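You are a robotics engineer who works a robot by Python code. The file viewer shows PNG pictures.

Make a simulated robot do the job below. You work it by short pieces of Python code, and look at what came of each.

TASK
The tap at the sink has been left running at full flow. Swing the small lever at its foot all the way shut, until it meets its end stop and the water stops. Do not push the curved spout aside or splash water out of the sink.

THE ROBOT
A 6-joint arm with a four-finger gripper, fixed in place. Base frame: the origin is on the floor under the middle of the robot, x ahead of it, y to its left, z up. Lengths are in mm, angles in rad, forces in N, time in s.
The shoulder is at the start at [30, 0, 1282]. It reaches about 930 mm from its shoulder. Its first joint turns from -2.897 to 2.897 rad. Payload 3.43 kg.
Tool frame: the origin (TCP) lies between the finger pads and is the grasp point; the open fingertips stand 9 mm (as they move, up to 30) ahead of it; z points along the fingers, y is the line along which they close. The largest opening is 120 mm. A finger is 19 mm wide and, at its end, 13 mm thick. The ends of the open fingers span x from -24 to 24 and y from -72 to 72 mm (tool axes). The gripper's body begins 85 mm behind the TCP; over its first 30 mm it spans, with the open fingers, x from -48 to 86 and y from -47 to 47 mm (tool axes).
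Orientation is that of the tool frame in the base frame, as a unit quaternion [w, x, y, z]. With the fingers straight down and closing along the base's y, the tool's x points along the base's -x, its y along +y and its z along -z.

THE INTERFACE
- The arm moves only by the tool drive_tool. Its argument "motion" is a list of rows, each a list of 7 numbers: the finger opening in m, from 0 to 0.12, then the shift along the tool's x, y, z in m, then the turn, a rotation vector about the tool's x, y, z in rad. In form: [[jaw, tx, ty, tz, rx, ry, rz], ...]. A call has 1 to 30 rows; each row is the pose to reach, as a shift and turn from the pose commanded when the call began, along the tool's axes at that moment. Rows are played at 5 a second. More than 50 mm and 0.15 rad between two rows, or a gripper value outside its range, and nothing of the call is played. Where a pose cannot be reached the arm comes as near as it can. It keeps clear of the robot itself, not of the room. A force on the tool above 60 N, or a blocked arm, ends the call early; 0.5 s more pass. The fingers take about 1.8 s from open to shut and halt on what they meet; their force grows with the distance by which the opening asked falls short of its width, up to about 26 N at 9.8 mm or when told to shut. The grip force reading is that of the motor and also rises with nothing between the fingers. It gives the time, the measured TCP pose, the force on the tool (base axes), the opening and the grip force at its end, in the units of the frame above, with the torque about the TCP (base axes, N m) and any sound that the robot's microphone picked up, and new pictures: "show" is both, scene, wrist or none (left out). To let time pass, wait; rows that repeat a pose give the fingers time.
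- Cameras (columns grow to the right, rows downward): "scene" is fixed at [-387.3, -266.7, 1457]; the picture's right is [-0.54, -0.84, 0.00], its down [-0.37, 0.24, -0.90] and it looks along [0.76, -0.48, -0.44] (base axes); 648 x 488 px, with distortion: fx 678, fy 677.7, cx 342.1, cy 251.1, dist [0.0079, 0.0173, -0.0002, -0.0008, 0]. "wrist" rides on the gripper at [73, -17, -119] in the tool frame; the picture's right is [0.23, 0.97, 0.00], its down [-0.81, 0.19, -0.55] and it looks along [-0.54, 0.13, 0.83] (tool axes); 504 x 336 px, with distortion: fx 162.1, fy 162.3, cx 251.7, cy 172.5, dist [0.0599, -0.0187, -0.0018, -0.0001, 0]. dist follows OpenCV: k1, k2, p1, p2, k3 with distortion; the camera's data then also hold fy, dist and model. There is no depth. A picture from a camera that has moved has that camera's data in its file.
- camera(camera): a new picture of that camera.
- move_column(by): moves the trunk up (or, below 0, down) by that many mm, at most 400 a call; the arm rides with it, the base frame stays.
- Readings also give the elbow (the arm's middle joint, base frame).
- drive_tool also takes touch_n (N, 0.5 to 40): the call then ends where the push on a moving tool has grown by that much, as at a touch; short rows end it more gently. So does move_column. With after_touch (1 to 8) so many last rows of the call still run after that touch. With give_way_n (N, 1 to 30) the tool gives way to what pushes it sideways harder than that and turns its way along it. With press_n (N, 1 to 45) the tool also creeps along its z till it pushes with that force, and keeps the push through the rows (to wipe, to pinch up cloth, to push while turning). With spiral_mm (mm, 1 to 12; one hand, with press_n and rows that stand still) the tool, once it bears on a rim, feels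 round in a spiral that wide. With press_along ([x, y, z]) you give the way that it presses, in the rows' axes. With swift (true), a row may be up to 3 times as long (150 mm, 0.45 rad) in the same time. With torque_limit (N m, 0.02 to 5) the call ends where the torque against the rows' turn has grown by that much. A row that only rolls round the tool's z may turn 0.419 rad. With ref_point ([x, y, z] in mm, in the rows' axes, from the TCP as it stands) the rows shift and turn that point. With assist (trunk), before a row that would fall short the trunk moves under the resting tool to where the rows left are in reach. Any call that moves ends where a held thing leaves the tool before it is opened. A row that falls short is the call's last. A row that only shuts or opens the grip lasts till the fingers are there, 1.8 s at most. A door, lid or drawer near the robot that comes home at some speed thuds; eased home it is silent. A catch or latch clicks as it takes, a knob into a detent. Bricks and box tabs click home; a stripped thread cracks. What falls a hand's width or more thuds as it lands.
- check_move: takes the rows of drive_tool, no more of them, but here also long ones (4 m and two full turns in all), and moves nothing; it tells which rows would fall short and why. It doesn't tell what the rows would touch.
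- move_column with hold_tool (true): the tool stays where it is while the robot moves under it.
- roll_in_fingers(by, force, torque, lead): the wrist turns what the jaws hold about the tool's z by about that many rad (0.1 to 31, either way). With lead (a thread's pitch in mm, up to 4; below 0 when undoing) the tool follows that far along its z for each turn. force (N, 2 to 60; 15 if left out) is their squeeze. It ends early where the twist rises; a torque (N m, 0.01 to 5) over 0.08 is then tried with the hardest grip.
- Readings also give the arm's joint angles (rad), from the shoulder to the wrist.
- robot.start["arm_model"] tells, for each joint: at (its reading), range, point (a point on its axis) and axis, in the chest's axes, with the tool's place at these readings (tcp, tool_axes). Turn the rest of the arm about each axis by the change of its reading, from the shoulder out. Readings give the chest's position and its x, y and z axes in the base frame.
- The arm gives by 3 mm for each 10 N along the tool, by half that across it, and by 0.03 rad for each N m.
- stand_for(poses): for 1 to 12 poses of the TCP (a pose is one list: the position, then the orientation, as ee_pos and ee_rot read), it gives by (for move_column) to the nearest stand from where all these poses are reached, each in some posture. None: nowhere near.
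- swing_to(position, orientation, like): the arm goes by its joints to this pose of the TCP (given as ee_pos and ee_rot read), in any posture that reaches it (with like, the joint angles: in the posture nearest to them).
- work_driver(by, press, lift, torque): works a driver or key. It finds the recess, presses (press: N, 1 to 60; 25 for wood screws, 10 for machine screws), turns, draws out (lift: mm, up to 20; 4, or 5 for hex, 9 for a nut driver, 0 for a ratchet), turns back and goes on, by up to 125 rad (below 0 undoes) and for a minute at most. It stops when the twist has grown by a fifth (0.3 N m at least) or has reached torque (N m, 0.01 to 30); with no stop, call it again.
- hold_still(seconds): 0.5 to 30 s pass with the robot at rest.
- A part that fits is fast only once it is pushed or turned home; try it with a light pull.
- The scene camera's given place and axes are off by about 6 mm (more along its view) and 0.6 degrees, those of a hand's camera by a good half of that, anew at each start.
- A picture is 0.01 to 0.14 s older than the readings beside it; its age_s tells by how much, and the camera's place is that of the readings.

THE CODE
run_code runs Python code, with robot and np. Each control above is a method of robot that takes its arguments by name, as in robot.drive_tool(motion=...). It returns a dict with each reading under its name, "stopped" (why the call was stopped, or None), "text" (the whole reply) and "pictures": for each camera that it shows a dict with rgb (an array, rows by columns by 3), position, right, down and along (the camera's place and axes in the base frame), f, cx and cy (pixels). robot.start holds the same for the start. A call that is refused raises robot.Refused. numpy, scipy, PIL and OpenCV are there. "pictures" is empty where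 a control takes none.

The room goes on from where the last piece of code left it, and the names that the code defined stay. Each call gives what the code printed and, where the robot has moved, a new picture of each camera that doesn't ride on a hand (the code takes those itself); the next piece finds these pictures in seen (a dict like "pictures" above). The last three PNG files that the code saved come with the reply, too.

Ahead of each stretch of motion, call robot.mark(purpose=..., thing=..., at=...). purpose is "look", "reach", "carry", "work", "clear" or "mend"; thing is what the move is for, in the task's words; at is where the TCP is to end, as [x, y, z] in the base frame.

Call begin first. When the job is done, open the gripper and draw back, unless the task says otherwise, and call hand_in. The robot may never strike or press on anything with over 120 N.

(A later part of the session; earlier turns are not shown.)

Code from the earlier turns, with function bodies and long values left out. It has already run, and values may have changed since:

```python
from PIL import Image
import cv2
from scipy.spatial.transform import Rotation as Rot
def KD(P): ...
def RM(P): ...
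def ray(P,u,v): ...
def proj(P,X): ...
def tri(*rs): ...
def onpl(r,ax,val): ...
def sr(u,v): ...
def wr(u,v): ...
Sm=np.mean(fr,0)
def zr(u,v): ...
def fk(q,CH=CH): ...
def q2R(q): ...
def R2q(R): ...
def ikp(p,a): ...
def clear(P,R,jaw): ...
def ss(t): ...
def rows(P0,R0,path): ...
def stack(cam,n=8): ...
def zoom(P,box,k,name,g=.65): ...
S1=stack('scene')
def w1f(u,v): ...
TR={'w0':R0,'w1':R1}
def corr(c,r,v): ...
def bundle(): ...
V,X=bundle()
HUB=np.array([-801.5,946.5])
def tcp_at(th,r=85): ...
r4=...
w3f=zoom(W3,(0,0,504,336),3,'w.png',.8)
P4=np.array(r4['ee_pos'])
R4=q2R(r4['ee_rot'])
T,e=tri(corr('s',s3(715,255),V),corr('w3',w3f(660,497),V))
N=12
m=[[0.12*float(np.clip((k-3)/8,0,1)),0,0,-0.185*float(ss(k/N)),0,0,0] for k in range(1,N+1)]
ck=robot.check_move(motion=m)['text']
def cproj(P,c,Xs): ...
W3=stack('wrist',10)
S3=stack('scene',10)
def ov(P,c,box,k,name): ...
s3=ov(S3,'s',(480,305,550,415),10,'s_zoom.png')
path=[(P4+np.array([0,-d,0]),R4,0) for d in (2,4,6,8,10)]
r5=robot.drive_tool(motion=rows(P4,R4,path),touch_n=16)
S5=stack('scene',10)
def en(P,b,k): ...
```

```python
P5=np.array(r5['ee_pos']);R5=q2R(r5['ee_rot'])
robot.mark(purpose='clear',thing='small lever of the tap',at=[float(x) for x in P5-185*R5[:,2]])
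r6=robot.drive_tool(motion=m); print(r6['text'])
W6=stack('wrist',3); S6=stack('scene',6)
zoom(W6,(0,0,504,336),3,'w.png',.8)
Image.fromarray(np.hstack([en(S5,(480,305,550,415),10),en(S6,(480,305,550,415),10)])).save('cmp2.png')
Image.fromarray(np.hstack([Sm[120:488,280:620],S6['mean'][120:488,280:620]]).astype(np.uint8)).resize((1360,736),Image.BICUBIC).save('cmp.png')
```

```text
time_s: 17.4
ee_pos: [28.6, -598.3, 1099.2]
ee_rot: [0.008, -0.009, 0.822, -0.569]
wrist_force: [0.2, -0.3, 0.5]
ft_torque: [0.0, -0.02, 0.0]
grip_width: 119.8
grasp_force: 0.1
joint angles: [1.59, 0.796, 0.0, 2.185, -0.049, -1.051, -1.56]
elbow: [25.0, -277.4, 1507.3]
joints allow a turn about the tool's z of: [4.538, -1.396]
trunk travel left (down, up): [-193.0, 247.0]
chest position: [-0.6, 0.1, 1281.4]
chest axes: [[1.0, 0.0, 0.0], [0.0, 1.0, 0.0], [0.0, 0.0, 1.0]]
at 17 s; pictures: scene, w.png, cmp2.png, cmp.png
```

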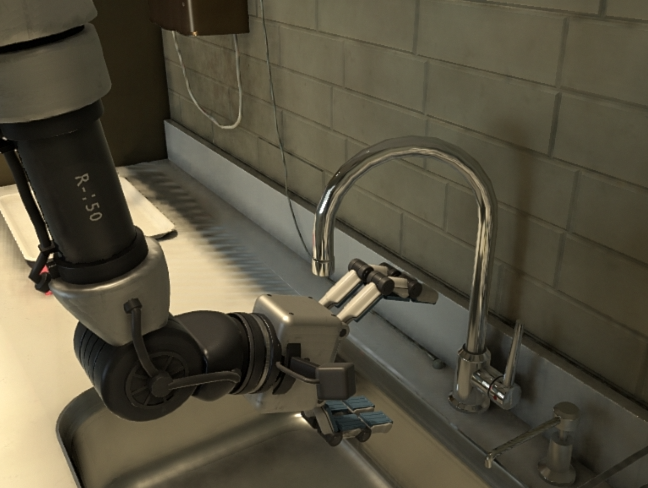

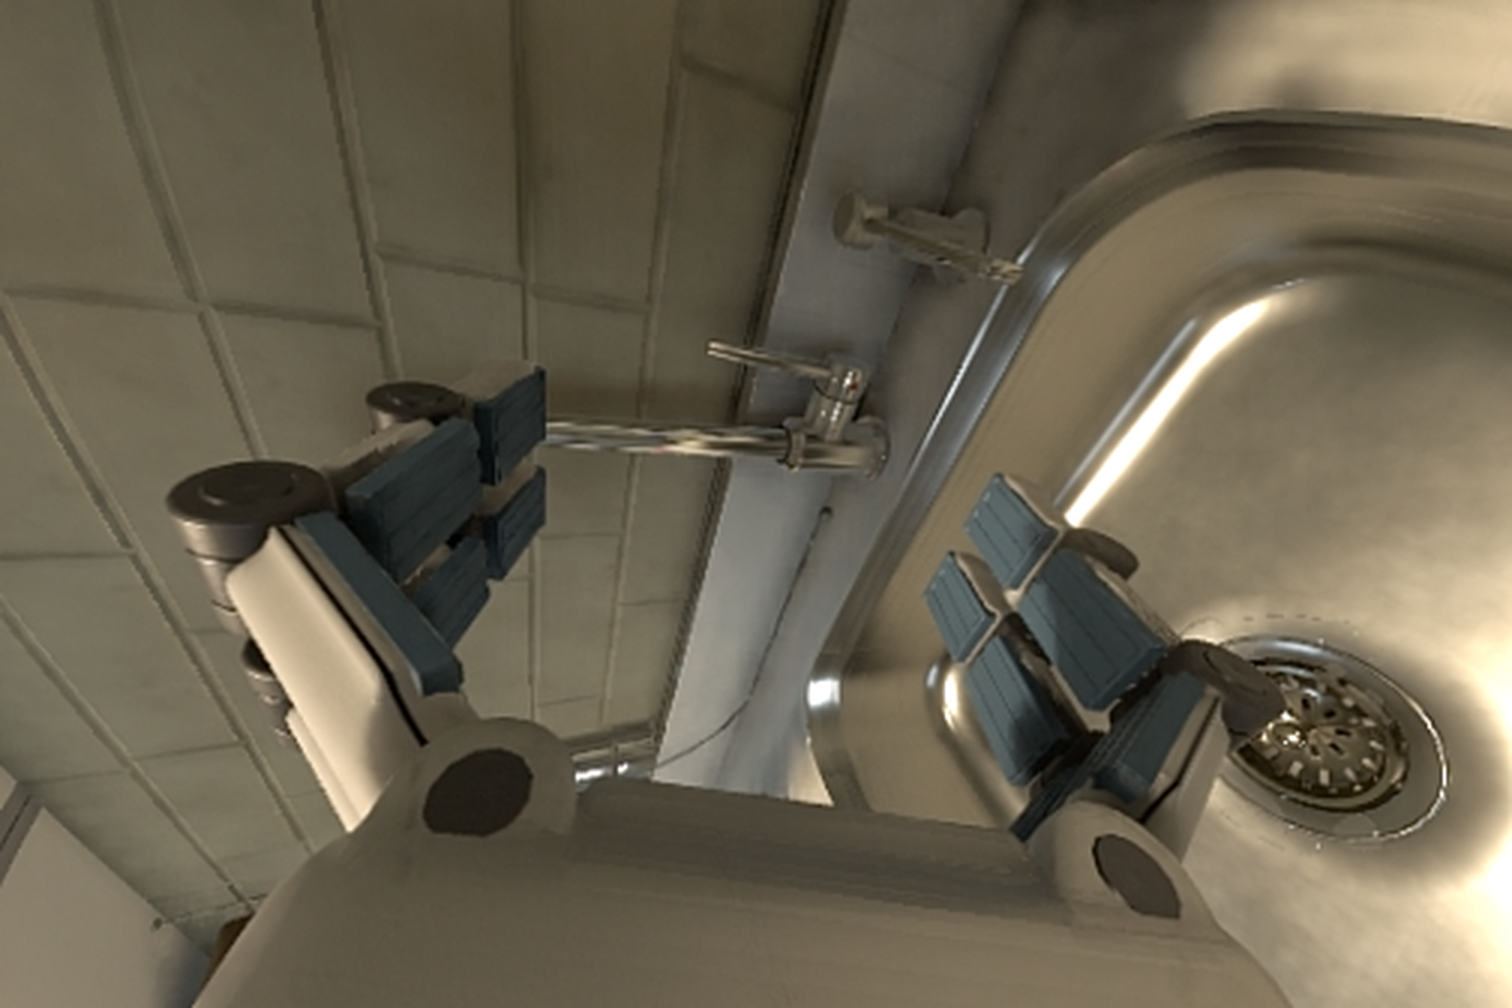

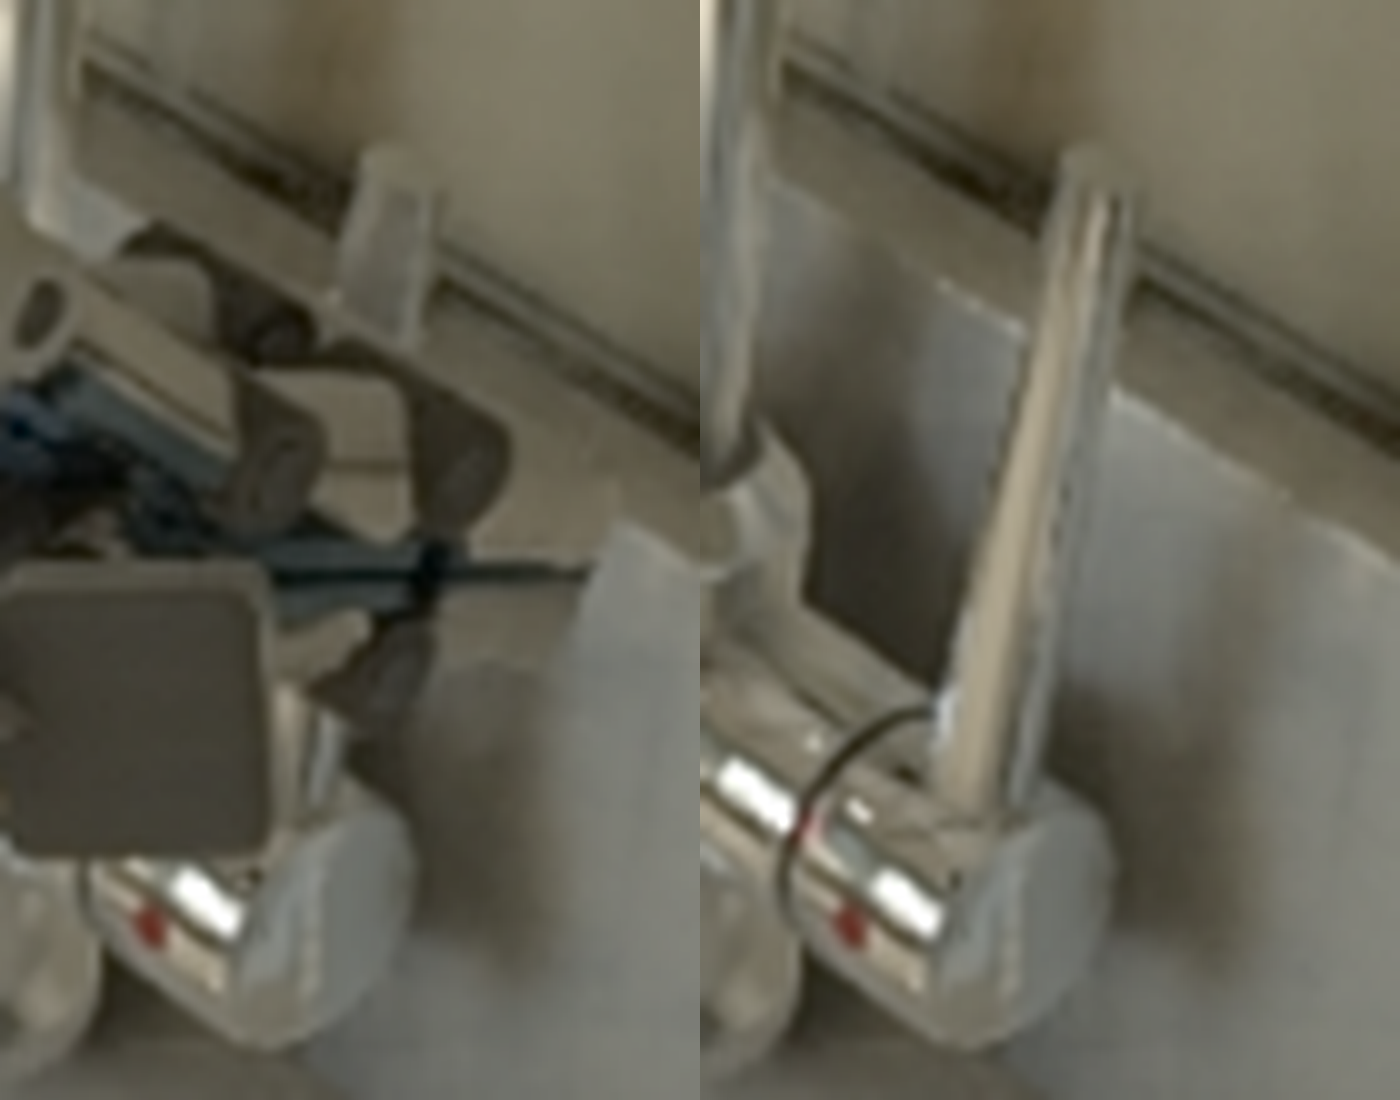

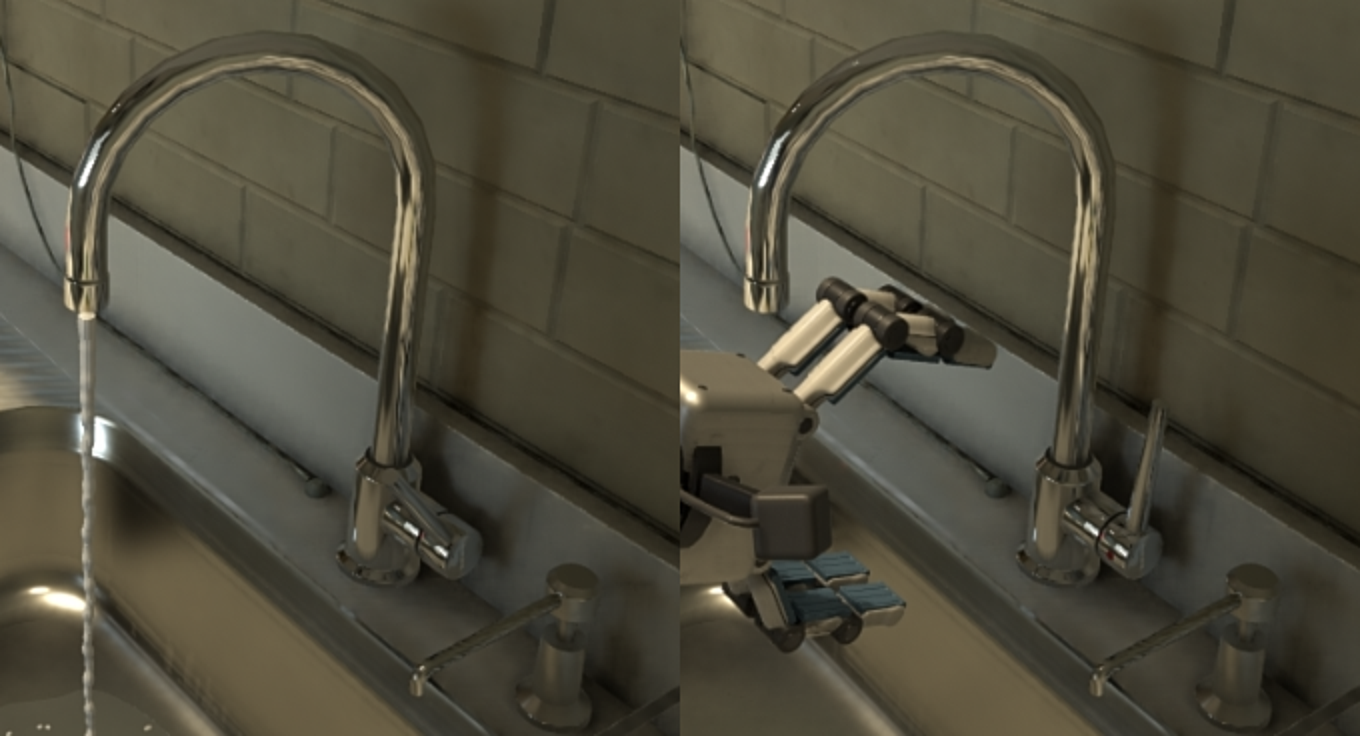

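Request:
hand_in()

```text
Handed in.
```

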